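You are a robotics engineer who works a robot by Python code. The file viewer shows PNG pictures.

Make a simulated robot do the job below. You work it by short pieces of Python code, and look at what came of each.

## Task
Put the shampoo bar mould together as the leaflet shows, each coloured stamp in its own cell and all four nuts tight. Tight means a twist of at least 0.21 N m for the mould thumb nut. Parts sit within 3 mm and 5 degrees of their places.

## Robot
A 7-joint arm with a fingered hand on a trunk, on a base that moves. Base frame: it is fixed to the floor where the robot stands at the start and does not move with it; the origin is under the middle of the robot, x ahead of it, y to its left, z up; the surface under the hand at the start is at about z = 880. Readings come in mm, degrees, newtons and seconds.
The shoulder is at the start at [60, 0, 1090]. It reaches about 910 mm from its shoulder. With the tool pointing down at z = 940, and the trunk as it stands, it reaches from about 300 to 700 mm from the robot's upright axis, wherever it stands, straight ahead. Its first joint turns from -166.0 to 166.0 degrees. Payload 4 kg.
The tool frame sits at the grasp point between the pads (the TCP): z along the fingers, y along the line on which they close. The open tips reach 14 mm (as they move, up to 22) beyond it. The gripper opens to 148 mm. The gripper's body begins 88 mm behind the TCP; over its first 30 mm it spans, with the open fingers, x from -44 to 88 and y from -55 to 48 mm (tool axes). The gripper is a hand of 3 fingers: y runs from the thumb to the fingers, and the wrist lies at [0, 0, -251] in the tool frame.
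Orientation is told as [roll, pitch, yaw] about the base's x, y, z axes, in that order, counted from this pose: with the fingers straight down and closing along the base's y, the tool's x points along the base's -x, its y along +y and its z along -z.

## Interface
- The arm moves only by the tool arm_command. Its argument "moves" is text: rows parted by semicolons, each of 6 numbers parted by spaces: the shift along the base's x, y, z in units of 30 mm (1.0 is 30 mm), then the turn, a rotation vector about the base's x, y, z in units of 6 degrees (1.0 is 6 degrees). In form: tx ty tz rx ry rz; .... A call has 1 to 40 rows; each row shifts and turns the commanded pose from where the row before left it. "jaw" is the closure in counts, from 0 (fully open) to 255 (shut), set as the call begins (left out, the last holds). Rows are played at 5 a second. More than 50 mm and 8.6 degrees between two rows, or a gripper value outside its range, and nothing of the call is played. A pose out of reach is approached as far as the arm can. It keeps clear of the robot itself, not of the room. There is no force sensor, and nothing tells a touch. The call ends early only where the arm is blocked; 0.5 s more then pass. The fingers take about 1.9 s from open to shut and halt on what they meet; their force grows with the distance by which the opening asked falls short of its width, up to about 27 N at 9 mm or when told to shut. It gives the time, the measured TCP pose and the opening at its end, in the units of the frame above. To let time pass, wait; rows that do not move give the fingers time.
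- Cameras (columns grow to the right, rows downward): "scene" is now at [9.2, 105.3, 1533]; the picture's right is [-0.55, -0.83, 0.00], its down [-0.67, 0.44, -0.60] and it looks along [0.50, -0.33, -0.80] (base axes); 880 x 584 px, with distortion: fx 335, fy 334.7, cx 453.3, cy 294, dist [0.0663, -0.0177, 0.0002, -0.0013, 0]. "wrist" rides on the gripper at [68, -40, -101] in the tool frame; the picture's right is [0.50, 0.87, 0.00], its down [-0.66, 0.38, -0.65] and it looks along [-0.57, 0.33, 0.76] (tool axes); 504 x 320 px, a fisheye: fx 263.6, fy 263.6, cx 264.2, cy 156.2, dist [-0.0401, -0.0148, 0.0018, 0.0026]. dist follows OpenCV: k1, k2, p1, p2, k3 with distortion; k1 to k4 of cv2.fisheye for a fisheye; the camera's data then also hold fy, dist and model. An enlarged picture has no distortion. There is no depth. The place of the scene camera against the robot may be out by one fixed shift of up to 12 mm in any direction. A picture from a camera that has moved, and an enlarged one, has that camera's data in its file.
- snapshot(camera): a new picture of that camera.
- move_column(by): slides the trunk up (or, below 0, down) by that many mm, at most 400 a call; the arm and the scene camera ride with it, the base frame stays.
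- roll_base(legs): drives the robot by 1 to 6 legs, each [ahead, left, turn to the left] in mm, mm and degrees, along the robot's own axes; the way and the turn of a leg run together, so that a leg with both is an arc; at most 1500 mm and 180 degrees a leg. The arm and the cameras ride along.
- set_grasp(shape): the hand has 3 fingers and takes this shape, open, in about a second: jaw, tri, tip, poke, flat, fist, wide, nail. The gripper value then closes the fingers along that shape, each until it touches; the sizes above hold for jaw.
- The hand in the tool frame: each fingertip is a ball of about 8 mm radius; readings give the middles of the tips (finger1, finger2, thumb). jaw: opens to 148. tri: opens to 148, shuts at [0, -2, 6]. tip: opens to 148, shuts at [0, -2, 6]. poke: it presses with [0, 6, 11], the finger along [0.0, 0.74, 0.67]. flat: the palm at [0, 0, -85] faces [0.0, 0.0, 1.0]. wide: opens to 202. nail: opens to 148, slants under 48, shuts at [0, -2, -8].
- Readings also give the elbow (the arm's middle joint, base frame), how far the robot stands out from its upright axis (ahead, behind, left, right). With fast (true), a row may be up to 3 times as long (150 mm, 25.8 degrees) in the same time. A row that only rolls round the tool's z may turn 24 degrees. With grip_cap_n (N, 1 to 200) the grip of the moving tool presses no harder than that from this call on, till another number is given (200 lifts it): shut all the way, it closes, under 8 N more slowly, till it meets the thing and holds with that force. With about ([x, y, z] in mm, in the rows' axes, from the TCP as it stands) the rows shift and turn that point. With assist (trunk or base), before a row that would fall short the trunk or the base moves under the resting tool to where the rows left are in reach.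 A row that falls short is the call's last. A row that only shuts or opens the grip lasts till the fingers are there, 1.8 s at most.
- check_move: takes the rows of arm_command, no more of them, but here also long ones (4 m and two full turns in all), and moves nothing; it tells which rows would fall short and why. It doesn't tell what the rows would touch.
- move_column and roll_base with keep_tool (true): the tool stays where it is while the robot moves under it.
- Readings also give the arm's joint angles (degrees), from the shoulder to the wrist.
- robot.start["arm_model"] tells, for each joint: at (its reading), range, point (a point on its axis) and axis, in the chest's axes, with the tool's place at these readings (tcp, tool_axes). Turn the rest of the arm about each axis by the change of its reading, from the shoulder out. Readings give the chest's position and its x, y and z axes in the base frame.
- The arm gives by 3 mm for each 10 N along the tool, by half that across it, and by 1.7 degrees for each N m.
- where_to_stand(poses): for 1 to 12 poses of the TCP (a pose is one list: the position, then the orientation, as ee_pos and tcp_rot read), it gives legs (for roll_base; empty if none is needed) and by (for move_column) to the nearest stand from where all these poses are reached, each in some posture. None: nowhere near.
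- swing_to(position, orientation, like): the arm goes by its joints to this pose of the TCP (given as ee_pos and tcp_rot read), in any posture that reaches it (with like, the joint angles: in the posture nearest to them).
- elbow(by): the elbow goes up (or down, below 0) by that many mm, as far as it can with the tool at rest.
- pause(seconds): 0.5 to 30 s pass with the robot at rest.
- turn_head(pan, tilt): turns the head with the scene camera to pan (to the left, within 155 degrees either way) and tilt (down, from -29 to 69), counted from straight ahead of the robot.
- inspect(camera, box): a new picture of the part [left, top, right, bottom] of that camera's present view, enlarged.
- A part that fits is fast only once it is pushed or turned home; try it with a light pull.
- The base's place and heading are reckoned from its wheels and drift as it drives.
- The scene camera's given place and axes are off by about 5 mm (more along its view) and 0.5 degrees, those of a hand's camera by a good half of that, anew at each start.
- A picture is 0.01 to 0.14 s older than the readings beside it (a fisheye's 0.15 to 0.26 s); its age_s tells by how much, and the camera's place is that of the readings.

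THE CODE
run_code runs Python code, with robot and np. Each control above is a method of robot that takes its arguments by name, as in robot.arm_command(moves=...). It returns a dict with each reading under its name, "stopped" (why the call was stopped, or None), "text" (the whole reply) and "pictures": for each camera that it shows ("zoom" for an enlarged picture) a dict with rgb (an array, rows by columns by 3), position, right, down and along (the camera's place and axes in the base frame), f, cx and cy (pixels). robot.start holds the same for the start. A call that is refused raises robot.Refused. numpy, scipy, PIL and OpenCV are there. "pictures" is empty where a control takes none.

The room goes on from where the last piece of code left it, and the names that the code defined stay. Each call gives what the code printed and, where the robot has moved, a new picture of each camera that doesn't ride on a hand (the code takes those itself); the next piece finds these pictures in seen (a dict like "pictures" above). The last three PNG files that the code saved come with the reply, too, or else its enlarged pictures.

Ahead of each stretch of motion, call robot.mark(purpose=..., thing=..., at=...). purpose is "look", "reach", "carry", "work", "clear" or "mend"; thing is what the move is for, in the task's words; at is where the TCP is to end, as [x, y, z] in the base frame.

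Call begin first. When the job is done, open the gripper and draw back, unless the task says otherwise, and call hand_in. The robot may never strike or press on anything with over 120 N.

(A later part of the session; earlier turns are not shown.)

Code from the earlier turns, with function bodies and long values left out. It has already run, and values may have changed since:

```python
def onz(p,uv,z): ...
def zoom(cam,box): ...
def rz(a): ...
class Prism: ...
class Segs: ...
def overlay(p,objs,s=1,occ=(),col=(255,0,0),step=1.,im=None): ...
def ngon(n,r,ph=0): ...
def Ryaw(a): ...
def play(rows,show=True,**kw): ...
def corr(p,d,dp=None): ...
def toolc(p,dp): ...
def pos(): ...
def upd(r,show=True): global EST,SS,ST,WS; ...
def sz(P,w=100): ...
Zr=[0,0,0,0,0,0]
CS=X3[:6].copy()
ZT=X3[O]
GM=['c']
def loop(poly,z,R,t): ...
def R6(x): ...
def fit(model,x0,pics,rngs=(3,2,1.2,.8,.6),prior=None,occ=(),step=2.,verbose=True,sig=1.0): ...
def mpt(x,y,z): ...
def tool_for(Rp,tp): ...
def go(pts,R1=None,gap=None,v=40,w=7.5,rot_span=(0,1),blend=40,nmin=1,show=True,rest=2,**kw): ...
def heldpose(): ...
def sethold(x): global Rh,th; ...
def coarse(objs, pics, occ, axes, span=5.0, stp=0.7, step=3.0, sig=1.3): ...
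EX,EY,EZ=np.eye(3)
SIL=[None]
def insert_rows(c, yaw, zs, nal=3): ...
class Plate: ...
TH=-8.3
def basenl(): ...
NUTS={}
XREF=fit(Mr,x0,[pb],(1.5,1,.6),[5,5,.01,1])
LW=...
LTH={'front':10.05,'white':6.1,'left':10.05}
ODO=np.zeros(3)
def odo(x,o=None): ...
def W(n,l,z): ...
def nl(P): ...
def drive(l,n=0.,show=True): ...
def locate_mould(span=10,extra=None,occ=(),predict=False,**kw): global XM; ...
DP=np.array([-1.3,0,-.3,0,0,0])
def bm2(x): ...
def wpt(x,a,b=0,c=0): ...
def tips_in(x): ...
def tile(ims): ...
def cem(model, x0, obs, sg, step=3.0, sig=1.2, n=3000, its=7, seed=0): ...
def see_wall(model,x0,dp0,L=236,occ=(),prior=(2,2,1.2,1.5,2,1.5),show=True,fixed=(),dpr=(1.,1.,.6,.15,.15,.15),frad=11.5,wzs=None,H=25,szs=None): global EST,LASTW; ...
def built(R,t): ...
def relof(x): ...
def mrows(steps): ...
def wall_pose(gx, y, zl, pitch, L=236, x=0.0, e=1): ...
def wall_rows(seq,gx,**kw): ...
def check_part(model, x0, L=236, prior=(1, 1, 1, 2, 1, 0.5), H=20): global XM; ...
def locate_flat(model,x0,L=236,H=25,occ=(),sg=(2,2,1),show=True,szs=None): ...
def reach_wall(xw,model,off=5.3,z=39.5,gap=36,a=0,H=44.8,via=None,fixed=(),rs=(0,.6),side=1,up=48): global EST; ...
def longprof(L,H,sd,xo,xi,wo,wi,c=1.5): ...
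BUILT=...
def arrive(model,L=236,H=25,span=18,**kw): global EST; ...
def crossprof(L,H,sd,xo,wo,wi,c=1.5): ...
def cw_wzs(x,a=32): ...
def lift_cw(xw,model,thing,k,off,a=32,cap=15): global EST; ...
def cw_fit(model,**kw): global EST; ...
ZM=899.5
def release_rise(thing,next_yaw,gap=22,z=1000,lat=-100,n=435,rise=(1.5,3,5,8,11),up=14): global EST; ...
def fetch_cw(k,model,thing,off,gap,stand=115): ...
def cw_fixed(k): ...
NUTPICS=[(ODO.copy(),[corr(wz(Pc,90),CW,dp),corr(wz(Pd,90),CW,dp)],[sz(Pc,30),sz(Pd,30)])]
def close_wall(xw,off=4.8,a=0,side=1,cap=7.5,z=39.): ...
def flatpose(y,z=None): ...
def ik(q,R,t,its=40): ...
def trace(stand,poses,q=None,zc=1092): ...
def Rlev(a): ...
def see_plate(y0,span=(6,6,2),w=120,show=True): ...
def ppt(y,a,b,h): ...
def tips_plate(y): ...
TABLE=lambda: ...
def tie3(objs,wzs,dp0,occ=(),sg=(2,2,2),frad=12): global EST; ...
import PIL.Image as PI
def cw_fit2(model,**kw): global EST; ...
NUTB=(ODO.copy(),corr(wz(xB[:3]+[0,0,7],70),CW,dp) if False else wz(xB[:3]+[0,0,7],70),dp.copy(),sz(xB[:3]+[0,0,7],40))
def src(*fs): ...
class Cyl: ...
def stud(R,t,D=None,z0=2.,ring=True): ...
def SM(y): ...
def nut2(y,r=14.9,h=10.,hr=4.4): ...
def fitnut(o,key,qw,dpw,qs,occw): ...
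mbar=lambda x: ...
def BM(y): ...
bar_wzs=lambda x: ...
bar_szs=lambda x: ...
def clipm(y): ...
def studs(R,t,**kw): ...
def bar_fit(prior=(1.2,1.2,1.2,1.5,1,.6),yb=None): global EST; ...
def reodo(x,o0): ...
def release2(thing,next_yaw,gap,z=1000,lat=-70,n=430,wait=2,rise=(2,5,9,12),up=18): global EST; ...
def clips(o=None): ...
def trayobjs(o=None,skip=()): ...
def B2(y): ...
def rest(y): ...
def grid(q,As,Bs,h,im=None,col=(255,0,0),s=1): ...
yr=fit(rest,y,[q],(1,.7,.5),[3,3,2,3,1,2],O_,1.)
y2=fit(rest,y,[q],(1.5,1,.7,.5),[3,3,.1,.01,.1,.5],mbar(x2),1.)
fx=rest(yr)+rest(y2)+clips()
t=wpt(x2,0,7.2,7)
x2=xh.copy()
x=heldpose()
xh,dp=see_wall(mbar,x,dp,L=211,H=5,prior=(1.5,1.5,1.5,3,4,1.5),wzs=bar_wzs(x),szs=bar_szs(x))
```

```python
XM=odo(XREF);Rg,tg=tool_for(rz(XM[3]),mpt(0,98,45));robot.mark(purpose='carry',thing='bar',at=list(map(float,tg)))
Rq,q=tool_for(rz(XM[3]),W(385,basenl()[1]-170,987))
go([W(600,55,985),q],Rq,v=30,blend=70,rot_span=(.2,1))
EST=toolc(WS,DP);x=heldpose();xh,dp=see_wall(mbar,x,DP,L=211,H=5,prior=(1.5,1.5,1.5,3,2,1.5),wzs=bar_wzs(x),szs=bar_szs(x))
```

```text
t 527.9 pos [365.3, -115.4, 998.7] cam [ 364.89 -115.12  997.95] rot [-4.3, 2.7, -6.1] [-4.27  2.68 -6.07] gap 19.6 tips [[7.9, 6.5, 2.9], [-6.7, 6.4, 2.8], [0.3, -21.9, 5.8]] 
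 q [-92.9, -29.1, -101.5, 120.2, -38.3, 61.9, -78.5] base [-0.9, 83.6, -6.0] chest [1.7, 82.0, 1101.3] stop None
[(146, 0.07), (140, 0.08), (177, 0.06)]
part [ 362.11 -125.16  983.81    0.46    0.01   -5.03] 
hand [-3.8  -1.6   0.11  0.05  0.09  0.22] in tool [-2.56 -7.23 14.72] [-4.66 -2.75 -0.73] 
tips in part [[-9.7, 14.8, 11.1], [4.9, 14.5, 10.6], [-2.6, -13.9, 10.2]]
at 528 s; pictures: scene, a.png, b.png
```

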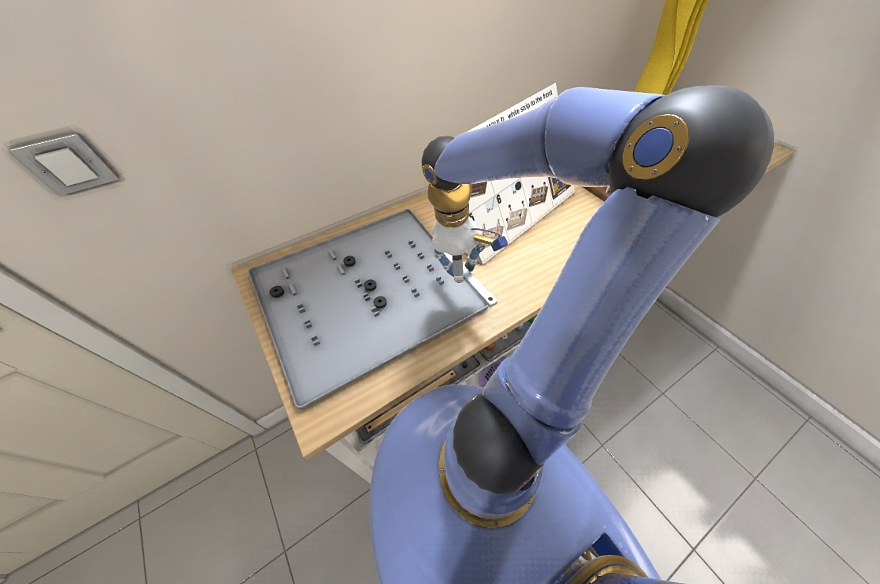

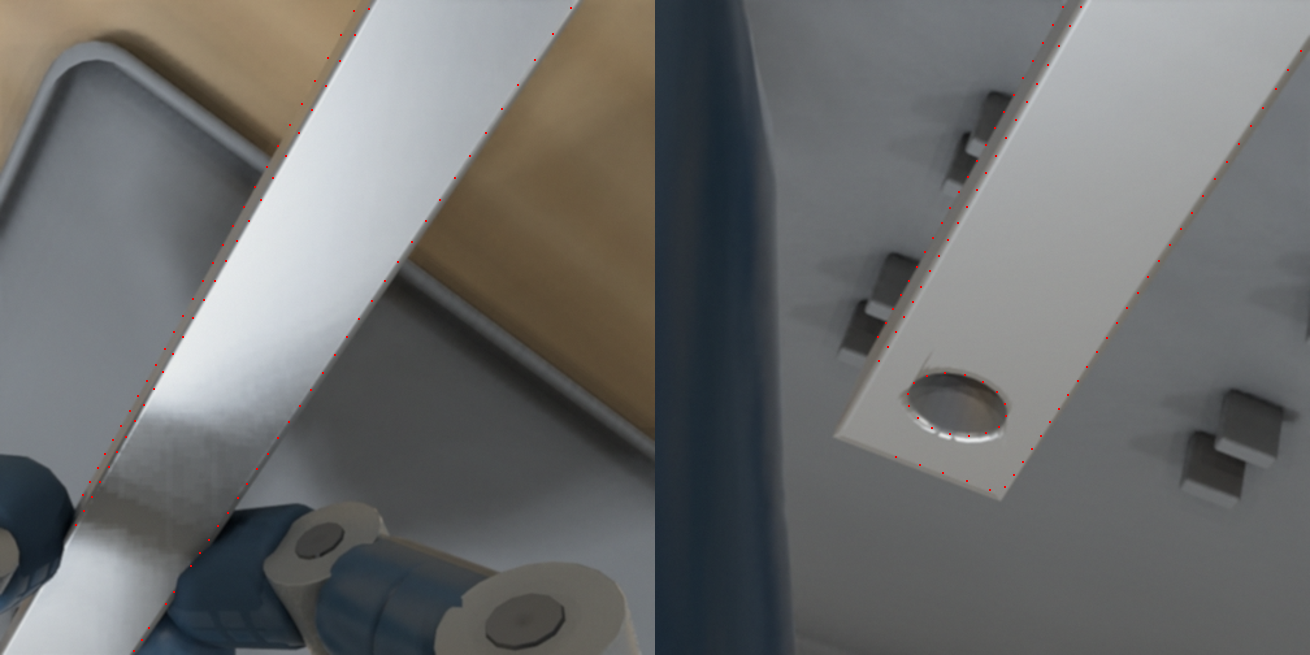

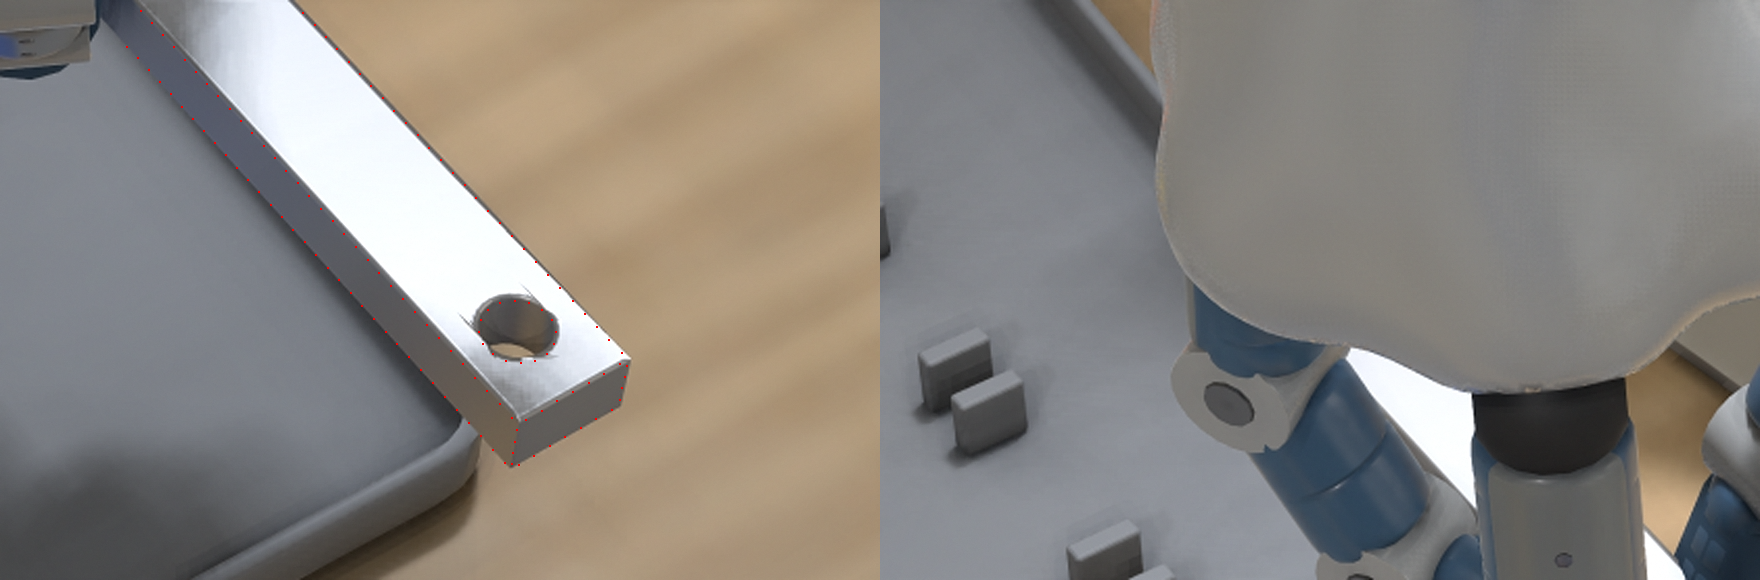

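```python
th=np.array([.3,-7.3,13.0]);WREF=WS['rgb'].copy()
drive(-500);EST=toolc(WS,DP)
locate_mould(span=24,predict=True,occ=mbar(heldpose())+[Plate()],pockets=[],grooves=[],extra=built)
EST=toolc(WS,DP);x=heldpose();xh,dp=see_wall(mbar,x,DP,L=211,H=5,prior=(.6,1,1,3,2,1.5),wzs=bar_wzs(x),szs=bar_szs(x),dpr=(.6,.6,.5,.15,.15,.15));print(relof(xh))
```

```text
t 532.1 pos [300.0, -713.4, 999.1] cam [ 300.57 -711.81  998.21] rot [-4.3, 2.7, -6.1] [-4.38  2.75 -6.16] gap 20.3 tips [[7.9, 6.5, 2.9], [-6.7, 6.4, 2.8], [0.3, -21.9, 5.8]] 
 q [-93.0, -29.1, -101.5, 120.2, -38.3, 61.9, -78.6] base [-61.7, -507.9, -5.9] chest [-64.5, -512.7, 1101.3] stop None
mould [ 372.46 -826.13  899.37   -5.32] drift [-13.43 -21.03   2.84] robot at [  -4.04 -494.3 ]
[(137, 0.05), (142, 0.03), (197, 0.09), (1, 0.2)]
part [ 296.6  -720.55  986.06    3.1    -0.58   -5.37] 
hand [-2.25 -0.3  -0.49  0.01  0.07  0.24] in tool [ 0.28 -7.66 12.31] [-7.5  -3.11 -0.5 ] 
tips in part [[-7.0, 15.4, 7.9], [7.6, 15.1, 7.2], [0.3, -13.3, 8.3]]
[-85.33  98.09  86.69   3.14  -0.29  -0.05]
at 532 s; pictures: scene, c.png, a.png, b.png
```

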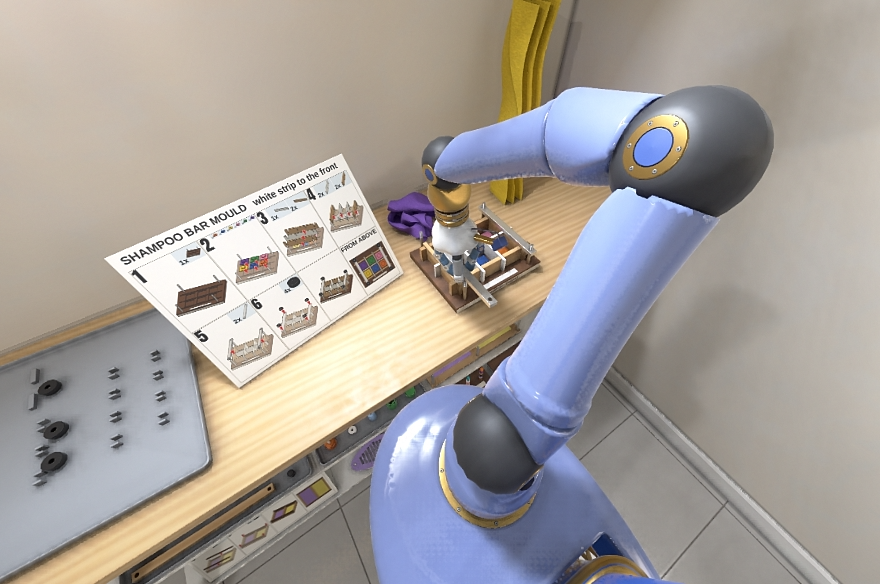

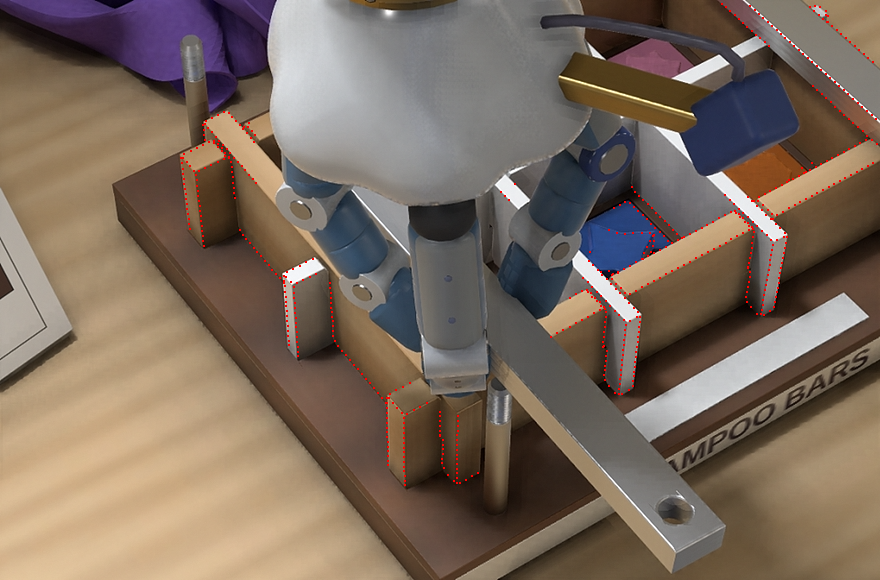

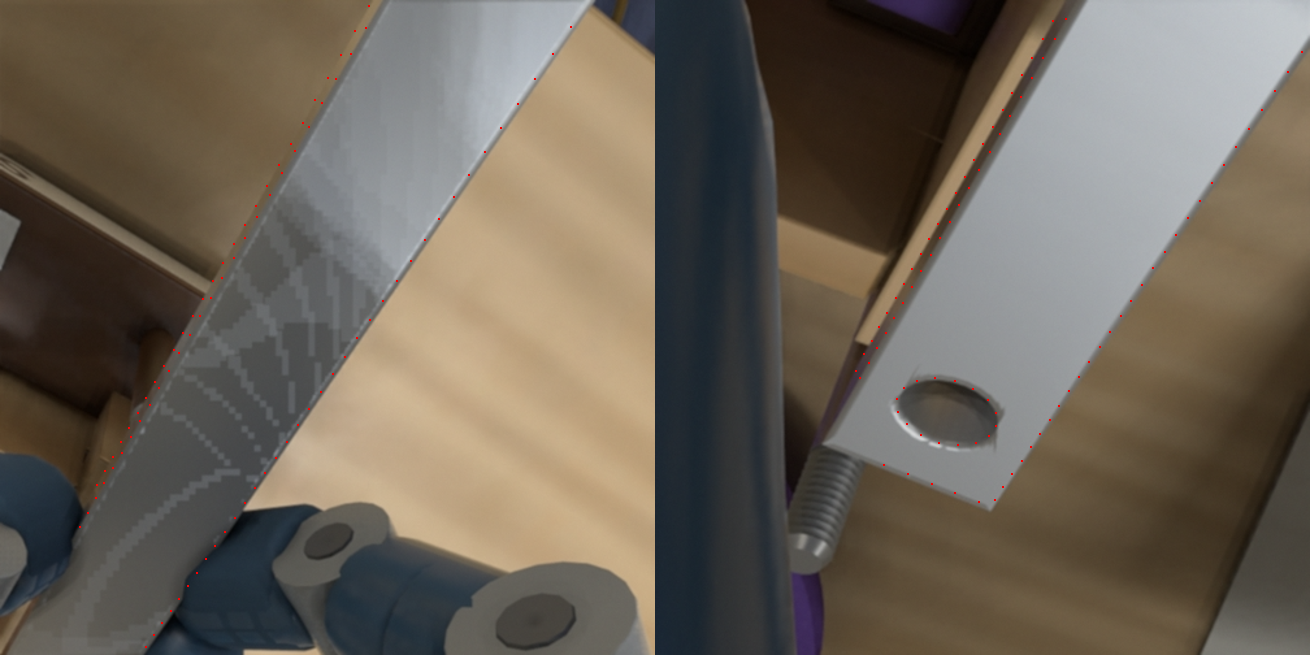

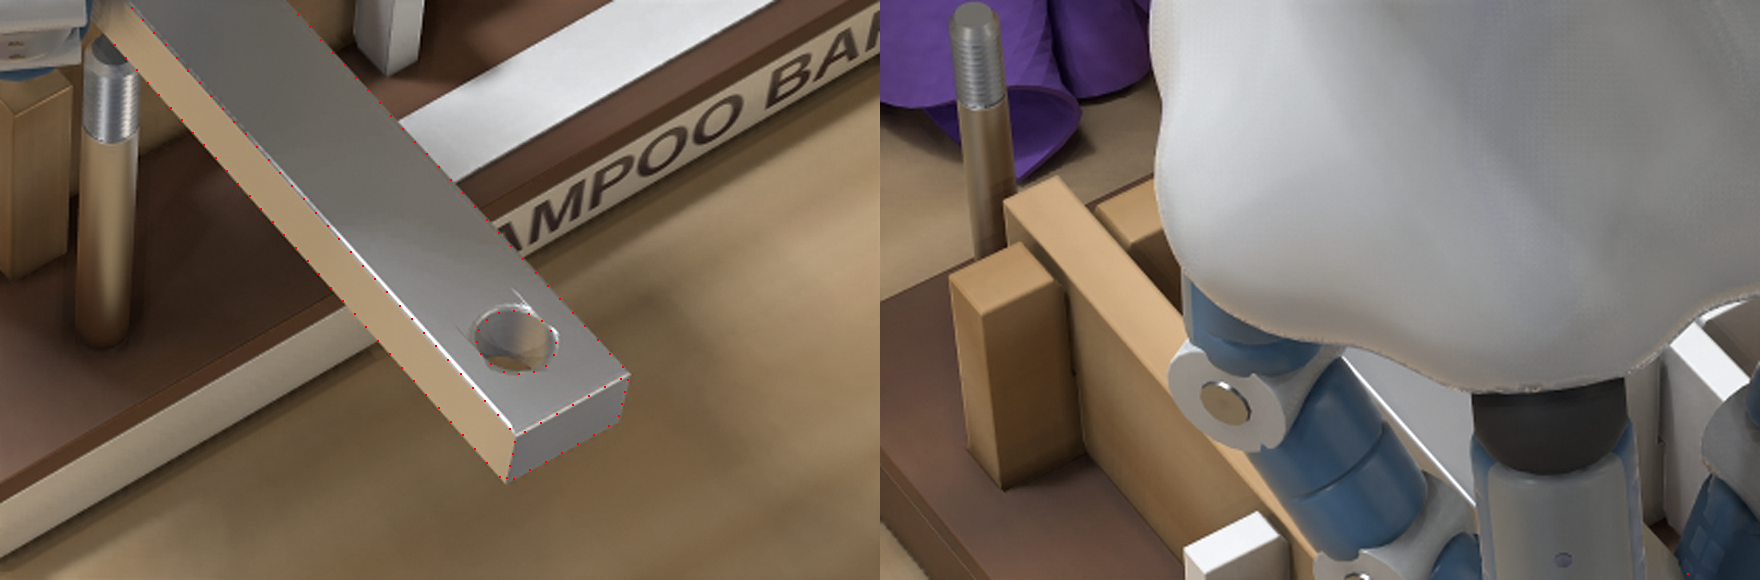

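```python
Rg,tg=tool_for(rz(XM[3]),mpt(0,98,70.5));go([tg+[-8,0,14],tg],Rg,v=20,w=2,rot_span=(0,.6),blend=14);xh,dp,rel=bar_fit(prior=(.8,1.2,1.2,2,1,.6))
```

```text
t 534.0 pos [385.1, -717.3, 982.9] cam [ 385.11 -717.72  982.54] rot [-7.3, 3.0, -6.3] [-7.45  2.87 -6.24] gap 20.2 tips [[7.9, 6.5, 2.9], [-5.8, 6.5, 2.9], [0.3, -21.9, 5.8]] 
 q [-115.5, -39.3, -114.0, 105.3, -47.2, 68.1, -70.5] base [-61.7, -507.6, -5.9] chest [-64.3, -512.6, 1101.3] stop None
[(439, 0.13), (150, 0.08), (484, 0.11), (50, 0.25), (1896, 0.15)]
mould [ 372.27 -825.6   899.94   -5.24] hand [-1.76  0.2  -0.67  0.03 -0.09 -0.02] 
in tool [ 0.17 -7.79 11.35] [-7.36 -2.83 -0.32] 
in mould frame [ 0.32 99.46 71.7  -0.03 -0.02 -0.5 ] ends [[94.31, 98.63, 71.73], [-93.68, 100.28, 71.67]]
at 534 s; pictures: scene, a.png, b.png
```

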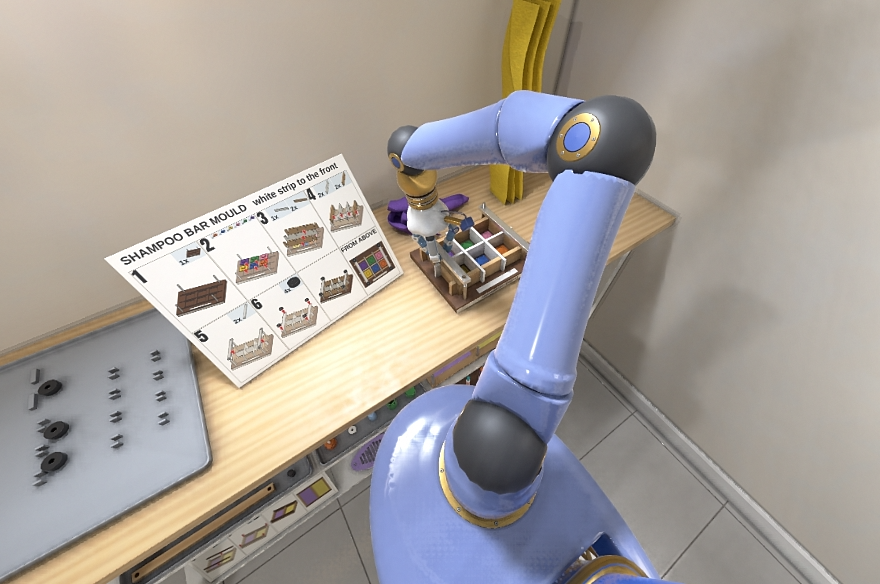

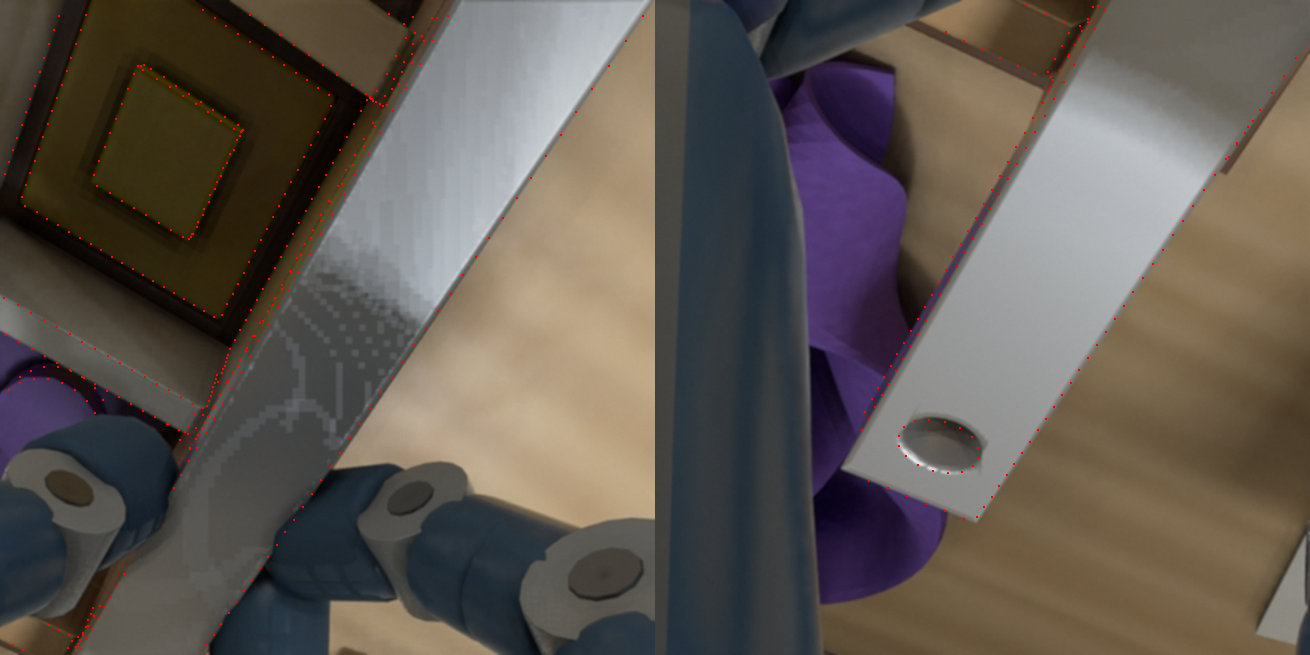

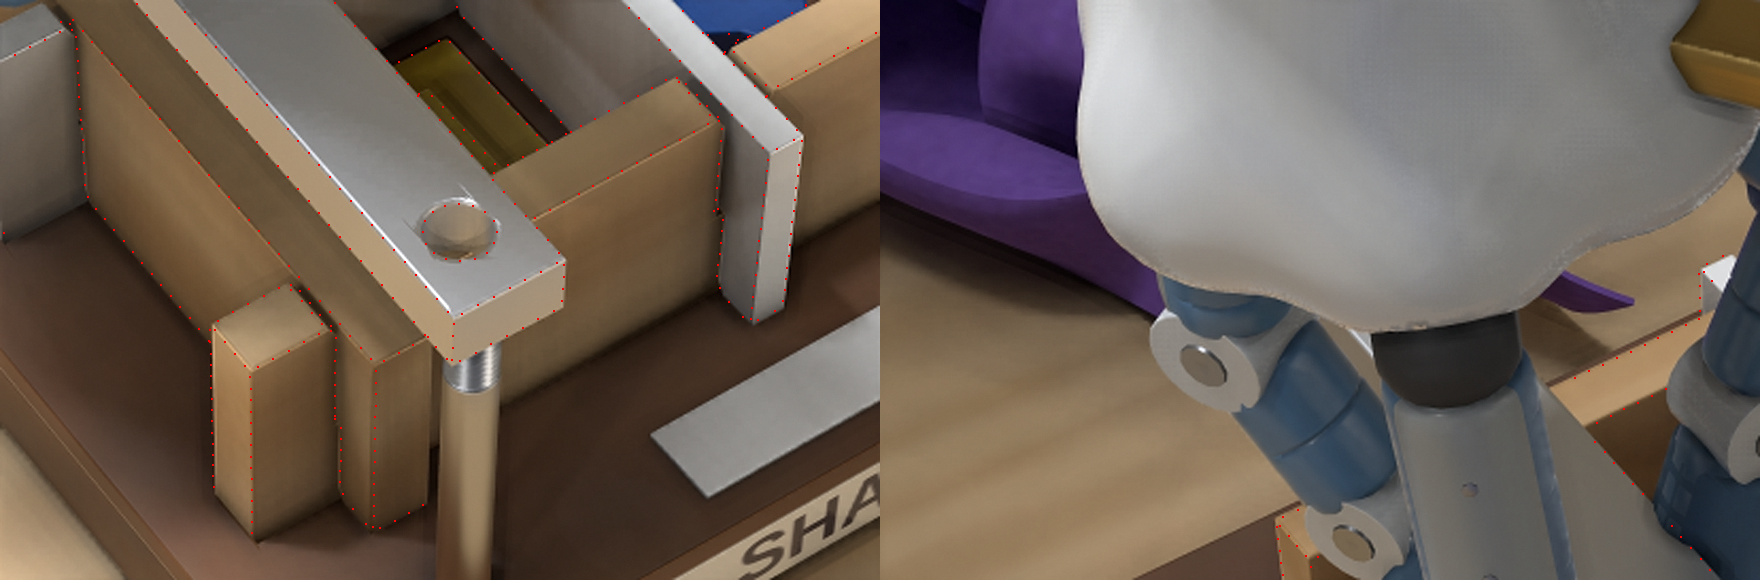

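```python
play(list(insert_rows((0,98),0,[70.5,68.5,66.5,64,61,58.5],nal=2))+[Zr,Zr]);xh,dp,rel=bar_fit(prior=(1.,1.2,1.5,1.5,2,.6))
```

```text
t 535.7 pos [385.2, -721.0, 969.3] cam [ 385.26 -720.73  969.98] rot [-7.3, 2.8, -5.8] [-7.37  2.87 -5.76] gap 20.1 tips [[7.9, 6.5, 2.9], [-5.8, 6.5, 2.9], [0.3, -21.9, 5.8]] 
 q [-115.7, -40.5, -115.0, 106.2, -48.8, 66.7, -70.1] base [-61.7, -507.6, -5.9] chest [-64.4, -512.7, 1101.3] stop None
[(319, 0.05), (165, 0.05), (459, 0.1), (73, 0.17), (1874, 0.15)]
mould [ 372.11 -825.45  900.26   -5.23] hand [-2.88  0.92 -0.62  0.   -0.08  0.04] 
in tool [ 0.69 -7.99 11.19] [-7.42 -3.02 -0.29] 
in mould frame [-0.65 96.78 59.07  0.07 -0.2   0.  ] ends [[93.35, 96.78, 59.4], [-94.65, 96.78, 58.74]]
at 536 s; pictures: scene, a.png, b.png
```

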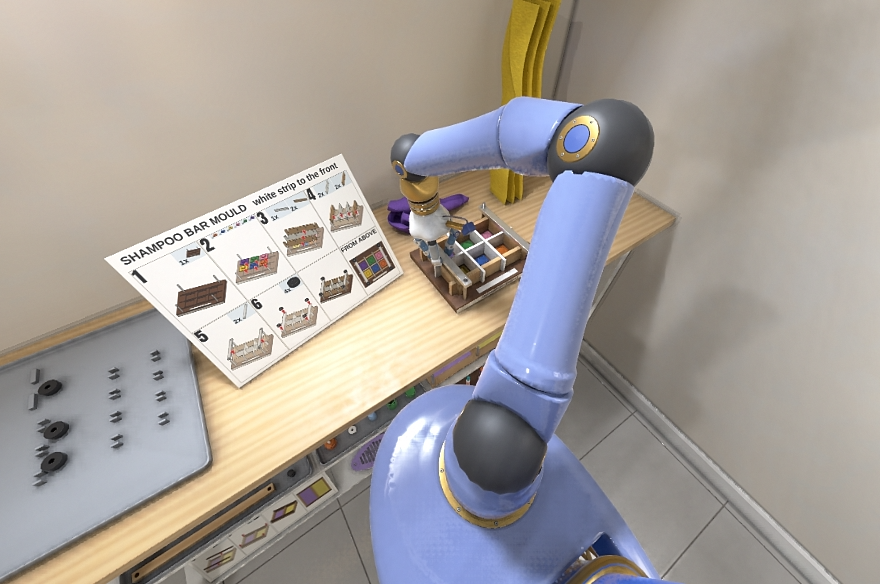

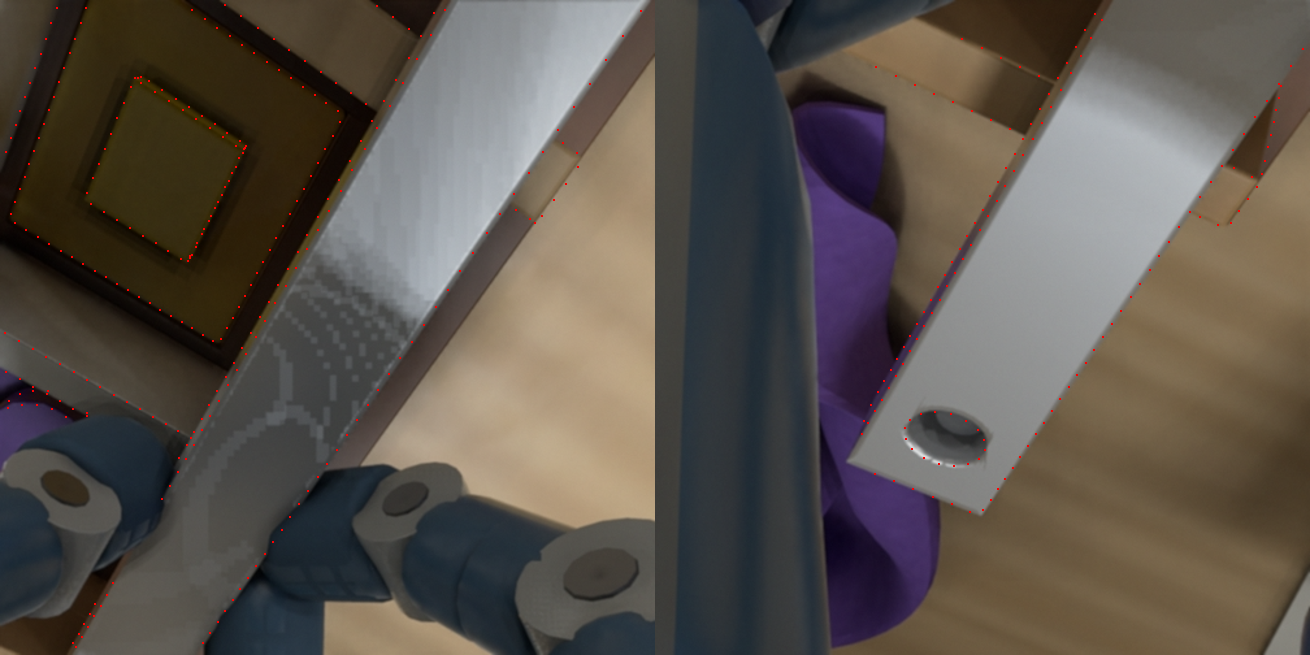

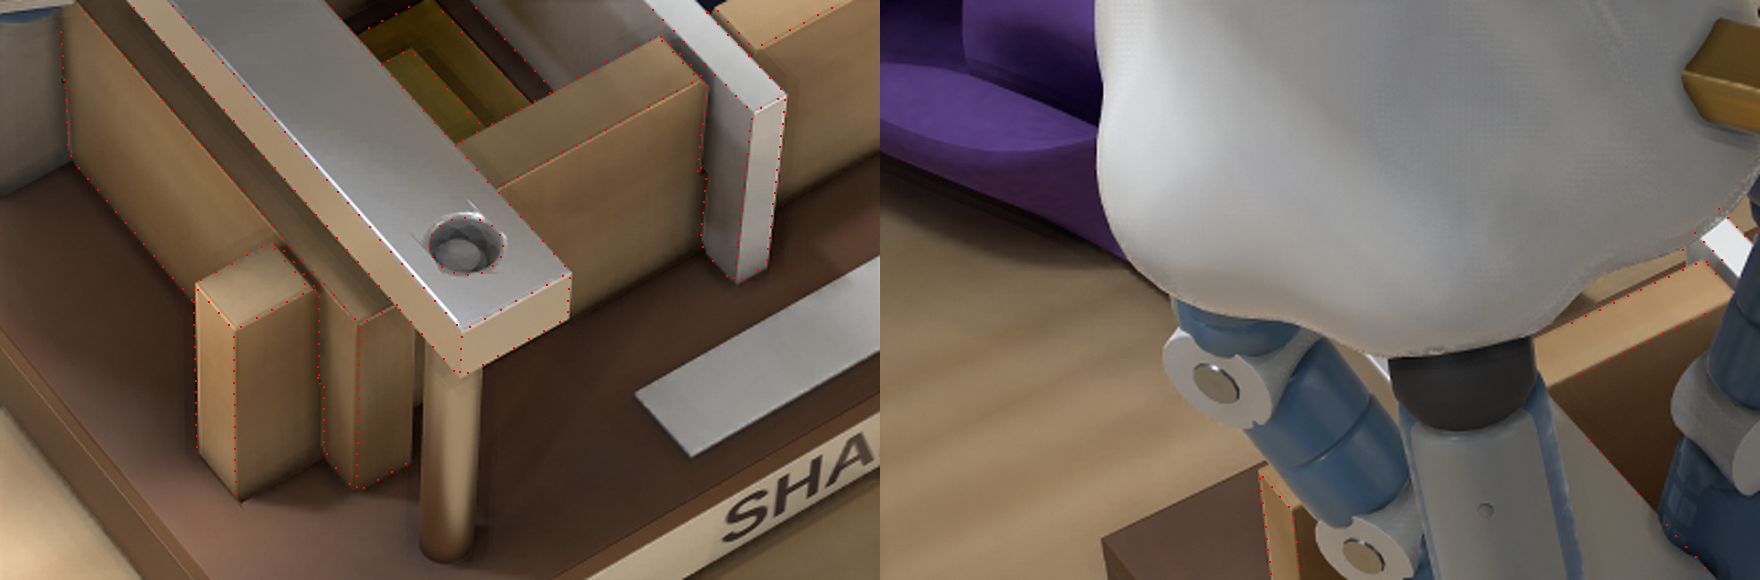

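```python
play([np.r_[rz(XM[3])@[.1,.25,0]+[0,0,-d],0,0,0] for d in (3,4.5,4,2.6)]+[Zr]);print(relof(heldpose()))
release2('bar',80,44,lat=-70)
XM[2]=ZM;locate_mould(span=1.5,occ=[Plate()],pockets=[],grooves=[],extra=built)
x=check_part(mbar,[0,98,40.7,0,0,0],L=270,prior=(1,1,.5,1.5,1,.5),H=5)
```

```text
t 536.8 pos [384.8, -722.6, 955.8] cam [ 384.93 -721.04  954.98] rot [-7.4, 2.9, -5.9] [-7.47  2.82 -5.77] gap 20.1 tips [[7.9, 6.5, 2.9], [-5.8, 6.5, 2.9], [0.3, -21.9, 5.8]] 
 q [-116.9, -41.2, -117.0, 106.9, -49.7, 64.8, -69.3] base [-61.7, -507.6, -5.9] chest [-64.4, -512.6, 1101.1] stop None
[ 1.98 95.78 44.72 -0.04 -0.17 -0.05]
t 541.9 pos [360.3, -622.1, 1000.0] cam [ 359.94 -622.28  998.73] rot [0.2, 0.1, 80.0] [-0.01  0.05 80.03] gap 44.4 tips [[26.3, 15.2, 5.4], [-26.8, 15.4, 5.9], [-0.1, -30.2, 6.1]] 
 q [-106.2, -49.4, -89.3, 116.8, -52.3, 73.6, -138.4] base [-61.7, -507.6, -5.9] chest [-64.5, -512.6, 1101.1] stop None
mould [ 372.45 -825.94  899.67   -5.27] drift [-14.2  -21.2    2.89] robot at [  -3.76 -493.96]
[(392, 0.15), (661, 0.12), (2081, 0.15)]
rel [-0.67 97.01 40.77  0.39 -0.56  0.31] sd [0.53 0.22 0.45 0.28 0.45 0.21] mould [ 372.26 -825.62  900.18   -5.24]
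at 542 s; pictures: scene, c.png, b.png
```

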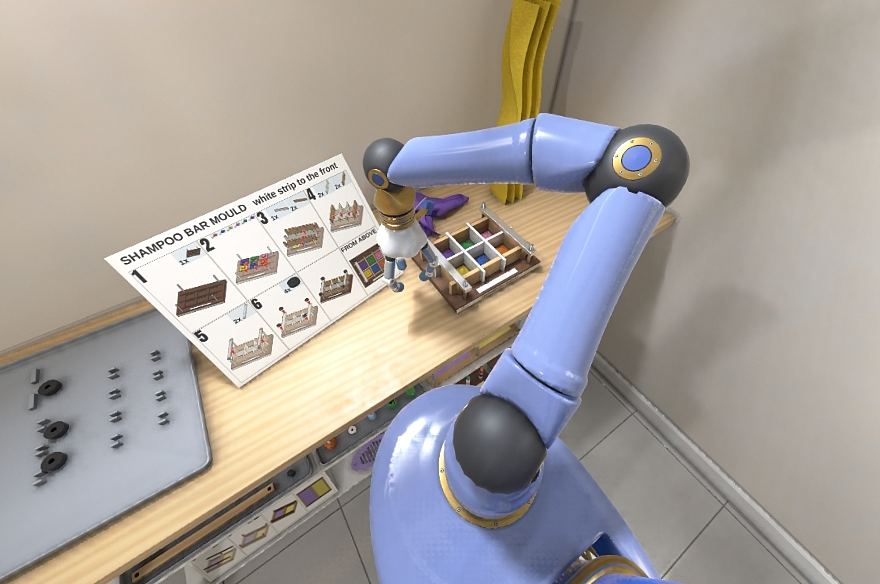

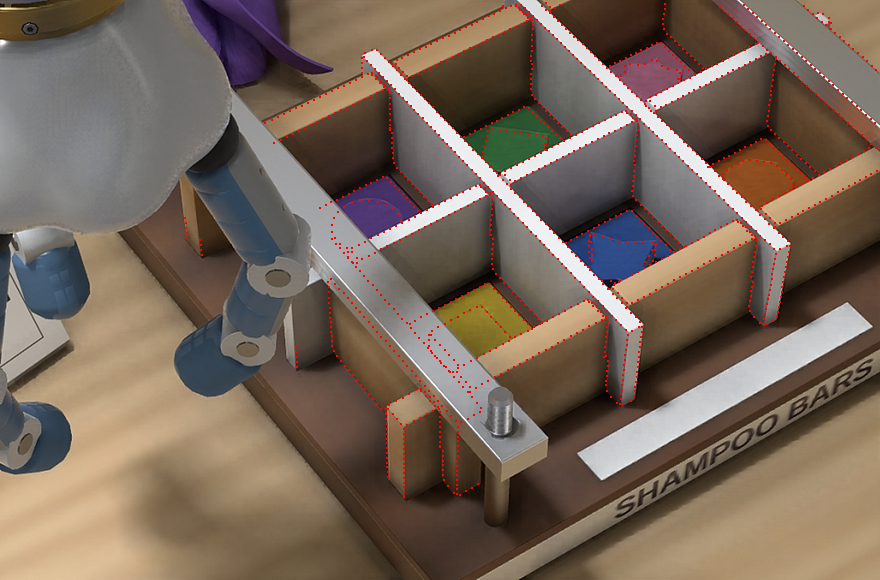

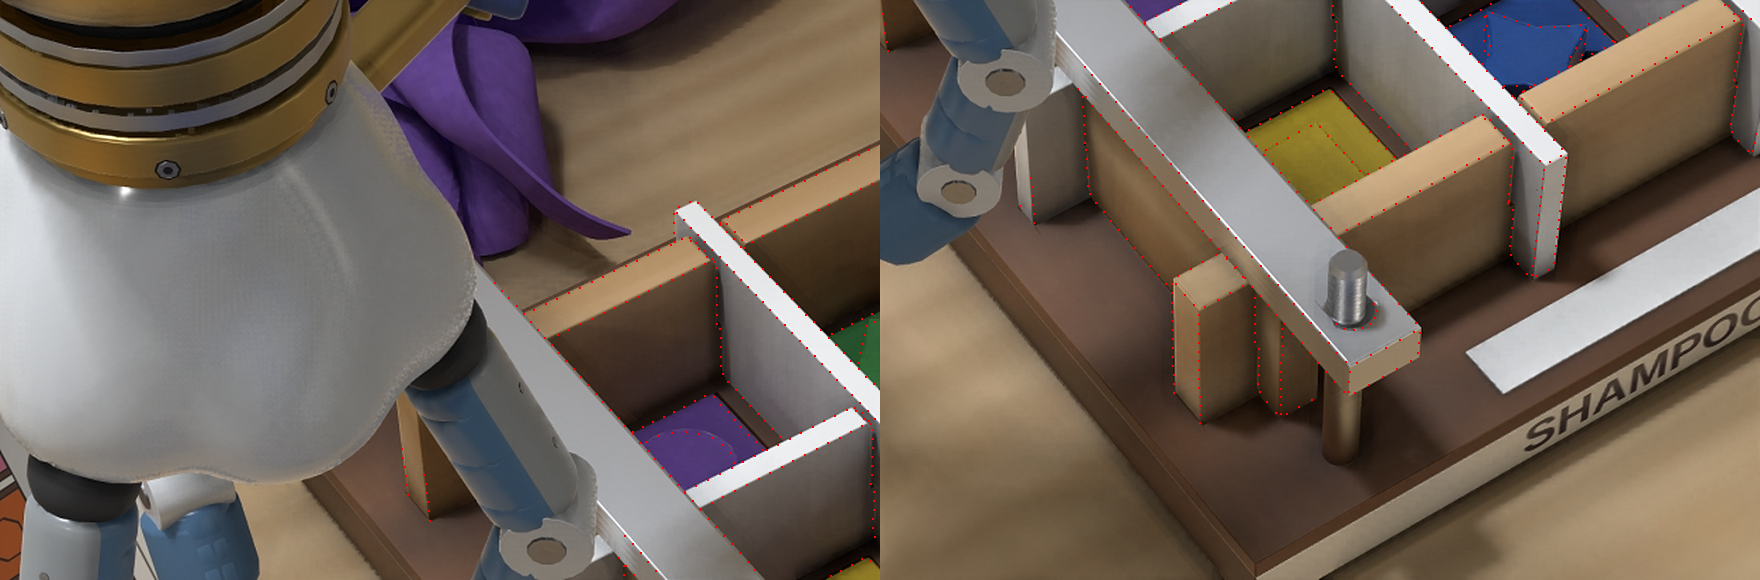

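```python
BUILT.append((mbar,np.array([-.5,97.3,40.7,0,0,.1])))
PI.fromarray(zoom('scene',[265,265,365,331])['rgb']).save('a.png')
PI.fromarray(zoom('scene',[0,360,190,485])['rgb']).save('b.png')
print({k:nl(odo(v)[:3])[:2].round(1).tolist()+[round(v[5]-TH,1)] for k,v in LW.items()},LTH)
```

```text
{'front': [361.0, 74.2, np.float64(88.1)], 'white': [393.5, 107.0, np.float64(88.1)], 'left': [480.3, 277.9, np.float64(-7.2)]} {'front': 10.05, 'white': 6.1, 'left': 10.05}
at 542 s; pictures: a.png, b.png
```

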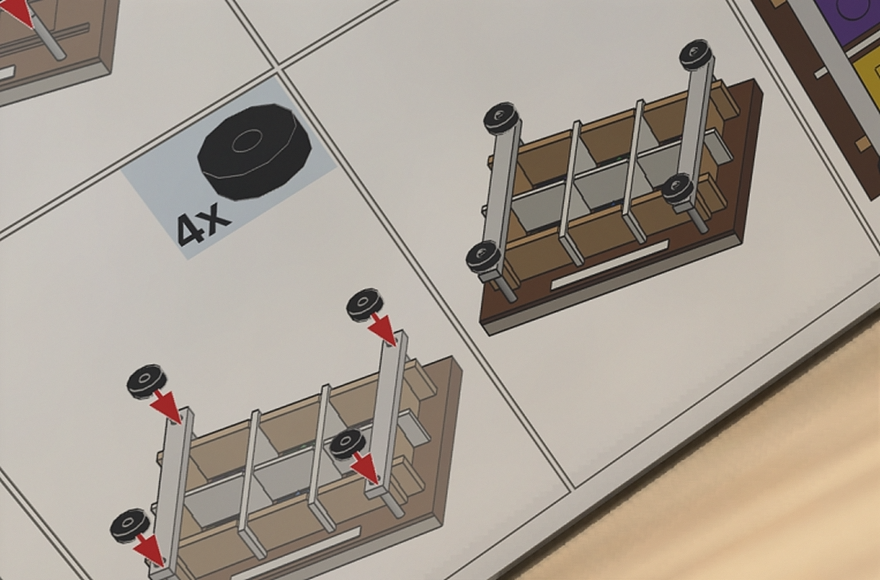

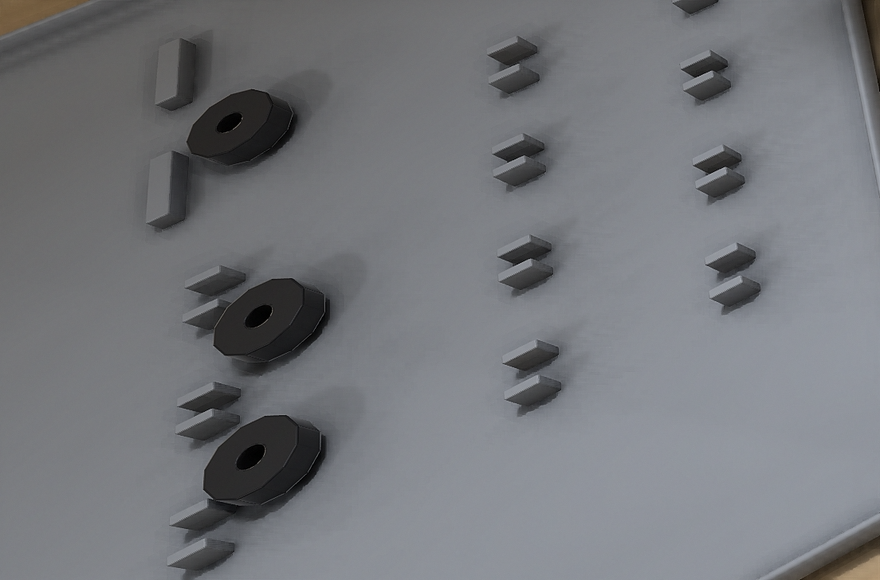

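```python
ODOm=ODO.copy();GM[0]='h';SIL[0]=None
ps=[sz(W(590,40,885),110),sz(W(490,40,885),110)];c=W(540,-25,0)
def oo(y,O): return np.r_[(c+[y[0],y[1],0]-rz(y[2])@(c-[O[0],O[1],0]))[:2],O[2]+y[2]]
d=coarse(clips(),ps,(),[EX,EY],10,.6,2);y=fit(lambda y:clips(oo(y,ODOm)),[d[0],d[1],0],ps,(1.5,1,.6),[5,5,.5],(),1.5);Oh=oo(y,ODOm);print(Oh,ODOm)
views={'B':[(NUTB[0],NUTB[3])],'C':[(NUTPICS[0][0],NUTPICS[0][2][0])],'D':[(NUTPICS[0][0],NUTPICS[0][2][1])]}
NUT2={};ims=[]
for k in 'BCD':
    y0=np.r_[NUTS[k][:2]-[2.8 if k!='B' else 0,-.3],ZT+3.4,NUTS[k][2],14.95,9.7,4.4];V=views[k]+[(Oh,sz(odo(y0[:4],Oh)[:3]+[0,0,5],45))];Y=[]
    for o,q in V:
        M=lambda y:nut2(odo(y[:4],o),*y[4:]);y=cem(M,y0,[((lambda y:q),())],[2,2,0,4,0,0,0],step=1.);y=fit(M,y,[q],(1,.6,.4),[3,3,.001,8,.3,.3,.3],(),1.,False);Y.append(y)
        C=rz(-o[2])@(q['position']-[o[0],o[1],0]);Y.append((C-y[:3])/(C-y[:3])[2]);ims.append(overlay(q,M(y),.37,(),step=2))
    dv=(Y[1]-Y[3])[:2];s=-(Y[0]-Y[2])[:2]@dv/(dv@dv);print(k,Y[0].round(2),Y[2].round(2),'dz',round(s,2),'miss',((Y[0]-Y[2])[:2]+s*dv).round(2));NUT2[k]=(Y[0],Y[1])
tile(ims).save('a.png')
```

```text
[(189, 0.12), (118, 0.12)]
fit [ 1.04  0.52 -0.12] sd [0.04 0.03 0.03]
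[-13.   -19.55   2.77] [-14.2  -21.2    2.89]
B [653.37   8.15 885.76  -9.98  14.69   9.92   4.44] [653.31   8.75 885.76  -9.01  14.96   9.6    4.46] dz 0.63 miss [ 0.15 -0.02]
C [551.9   13.45 885.76   4.38  14.82   9.81   4.46] [551.65  13.91 885.76   4.76  15.     9.66   4.46] dz 0.44 miss [ 0.32 -0.05]
D [493.39  24.9  885.76   4.44  15.04   9.77   4.38] [493.36  25.19 885.76   4.6   14.97   9.67   4.47] dz 0.3 miss [ 0.08 -0.01]
at 542 s; pictures: a.png
```

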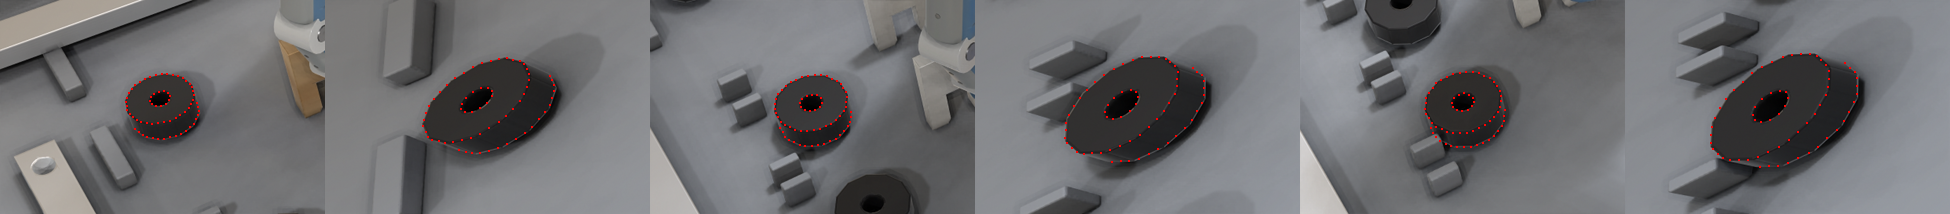

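```python
NH=4.0;NT=9.7
NUTP={k:np.r_[(v[0][:3]+v[1]*.5)[:2],ZT+NH,v[0][3]] for k,v in NUT2.items()}
NUTP['A']=np.r_[NUTS['A'][:2]-np.array([4.3,.55])*1.0,ZT+NH,NUTS['A'][2]]
mnut=lambda x:[Prism(ngon(12,14.95),0,NT,R6(x),x[:3],vert=False),Segs(loop(ngon(12,4.45),NT,R6(x),np.array(x[:3])))]
def nutpose(k,o=None): x=odo(NUTP[k],o);return np.r_[x[:3],0,0,x[3]]
q=zoom('scene',[0,360,190,485]);q=corr(q,CS)
tost=lambda P:rz(-Oh[2])@(P-[Oh[0],Oh[1],0])
CL2=[tost(P) for P in onz(q,np.array([[216,272],[211,306],[209,389],[207,416],[200,507],[200,545.]]),ZT+11.5)];RS=[tost(P) for P in onz(q,np.array([[177,68],[166,183.]]),ZT+8)]
print([nl(odo(p))[:2].round(0).tolist() for p in CL2+RS],{k:nl(nutpose(k)[:3])[:2].round(1).tolist() for k in NUTP})
def obst(skip=None,left='ABCD'):
    R=rz(TH+ODO[2]-1.9);P=[]
    for p in CL2: P+=[odo(p)+R@[a,b,0] for a in(-2,2) for b in(-6,-3,0,3,6)]
    for p in RS+[p+rz(TH-1.9)@[0,120,0] for p in RS]: P+=[odo(p)+R@[a,b,0] for a in range(-16,17,4) for b in(-4,0,4)]
    for o in clips(): P+=[o.t+o.R@[*v,o.z1] for v in o.poly]
    for k in left:
        if k!=skip: P+=[nutpose(k)[:3]+[*v,NT] for v in ngon(24,15)]
    return np.array(P)
def clear_at(c,psi,r,P,zb=9.5):
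    # nearest obstacle point (taken as a post from the floor) to the last links, nail shape
    m=1e9
    for a in (30,150,270):
        e=rz(a+psi)@EX
        for t in np.linspace(0,1,8):
            p=np.array([c[0],c[1],ZT+zb])+e*(r+17.5*t)+[0,0,7.5*t];d=P-p;d[:,2]=np.minimum(0,d[:,2]);m=min(m,np.linalg.norm(d,axis=1).min()-9.5)
    return m
for k in 'DCBA':
    left='DCBA'['DCBA'.index(k):];P=obst(k,left);x=nutpose(k)
    print(k,'yaw',x[5].round(1),[(int(round(x[5]+15+30*j)),round(min(clear_at(x,x[5]+15+30*j,r,P) for r in(22,29)),1)) for j in range(0,4)],[(p,round(min(clear_at(x,p,r,P) for r in(22,29)),1)) for p in range(0,120,10)])
```

```text
[[575.0, 108.0], [560.0, 110.0], [523.0, 110.0], [512.0, 111.0], [476.0, 113.0], [461.0, 113.0], [693.0, 126.0], [634.0, 128.0]] {'B': [644.9, 102.5], 'C': [543.8, 93.1], 'D': [484.3, 96.0], 'A': [648.4, 283.9]}
D yaw 7.3 [(22, np.float64(0.3)), (52, np.float64(-2.4)), (82, np.float64(-9.1)), (112, np.float64(-8.5))] [(0, np.float64(-9.1)), (10, np.float64(-5.6)), (20, np.float64(-0.8)), (30, np.float64(3.2)), (40, np.float64(2.4)), (50, np.float64(-1.5)), (60, np.float64(-5.3)), (70, np.float64(-8.6)), (80, np.float64(-8.7)), (90, np.float64(-7.0)), (100, np.float64(-8.7)), (110, np.float64(-8.9))]
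C yaw 7.3 [(22, np.float64(-9.2)), (52, np.float64(4.3)), (82, np.float64(-4.2)), (112, np.float64(-9.1))] [(0, np.float64(-8.3)), (10, np.float64(-8.8)), (20, np.float64(-8.8)), (30, np.float64(-5.7)), (40, np.float64(-1.0)), (50, np.float64(3.3)), (60, np.float64(6.4)), (70, np.float64(1.8)), (80, np.float64(-3.1)), (90, np.float64(-8.1)), (100, np.float64(-9.1)), (110, np.float64(-8.5))]
B yaw -7.1 [(8, np.float64(-2.7)), (38, np.float64(-7.1)), (68, np.float64(-7.3)), (98, np.float64(-7.5))] [(0, np.float64(-4.2)), (10, np.float64(-2.2)), (20, np.float64(-0.7)), (30, np.float64(-4.4)), (40, np.float64(-7.7)), (50, np.float64(-7.5)), (60, np.float64(-7.7)), (70, np.float64(-7.2)), (80, np.float64(-7.6)), (90, np.float64(-7.0)), (100, np.float64(-6.8)), (110, np.float64(-4.6))]
A yaw 8.5 [(24, np.float64(1.6)), (54, np.float64(4.0)), (84, np.float64(-5.1)), (114, np.float64(-6.3))] [(0, np.float64(-6.4)), (10, np.float64(-5.1)), (20, np.float64(-0.2)), (30, np.float64(0.9)), (40, np.float64(-1.0)), (50, np.float64(2.4)), (60, np.float64(1.8)), (70, np.float64(-2.9)), (80, np.float64(-4.6)), (90, np.float64(-5.8)), (100, np.float64(-6.4)), (110, np.float64(-6.9))]
at 542 s; pictures: 1540_zoom.png
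```

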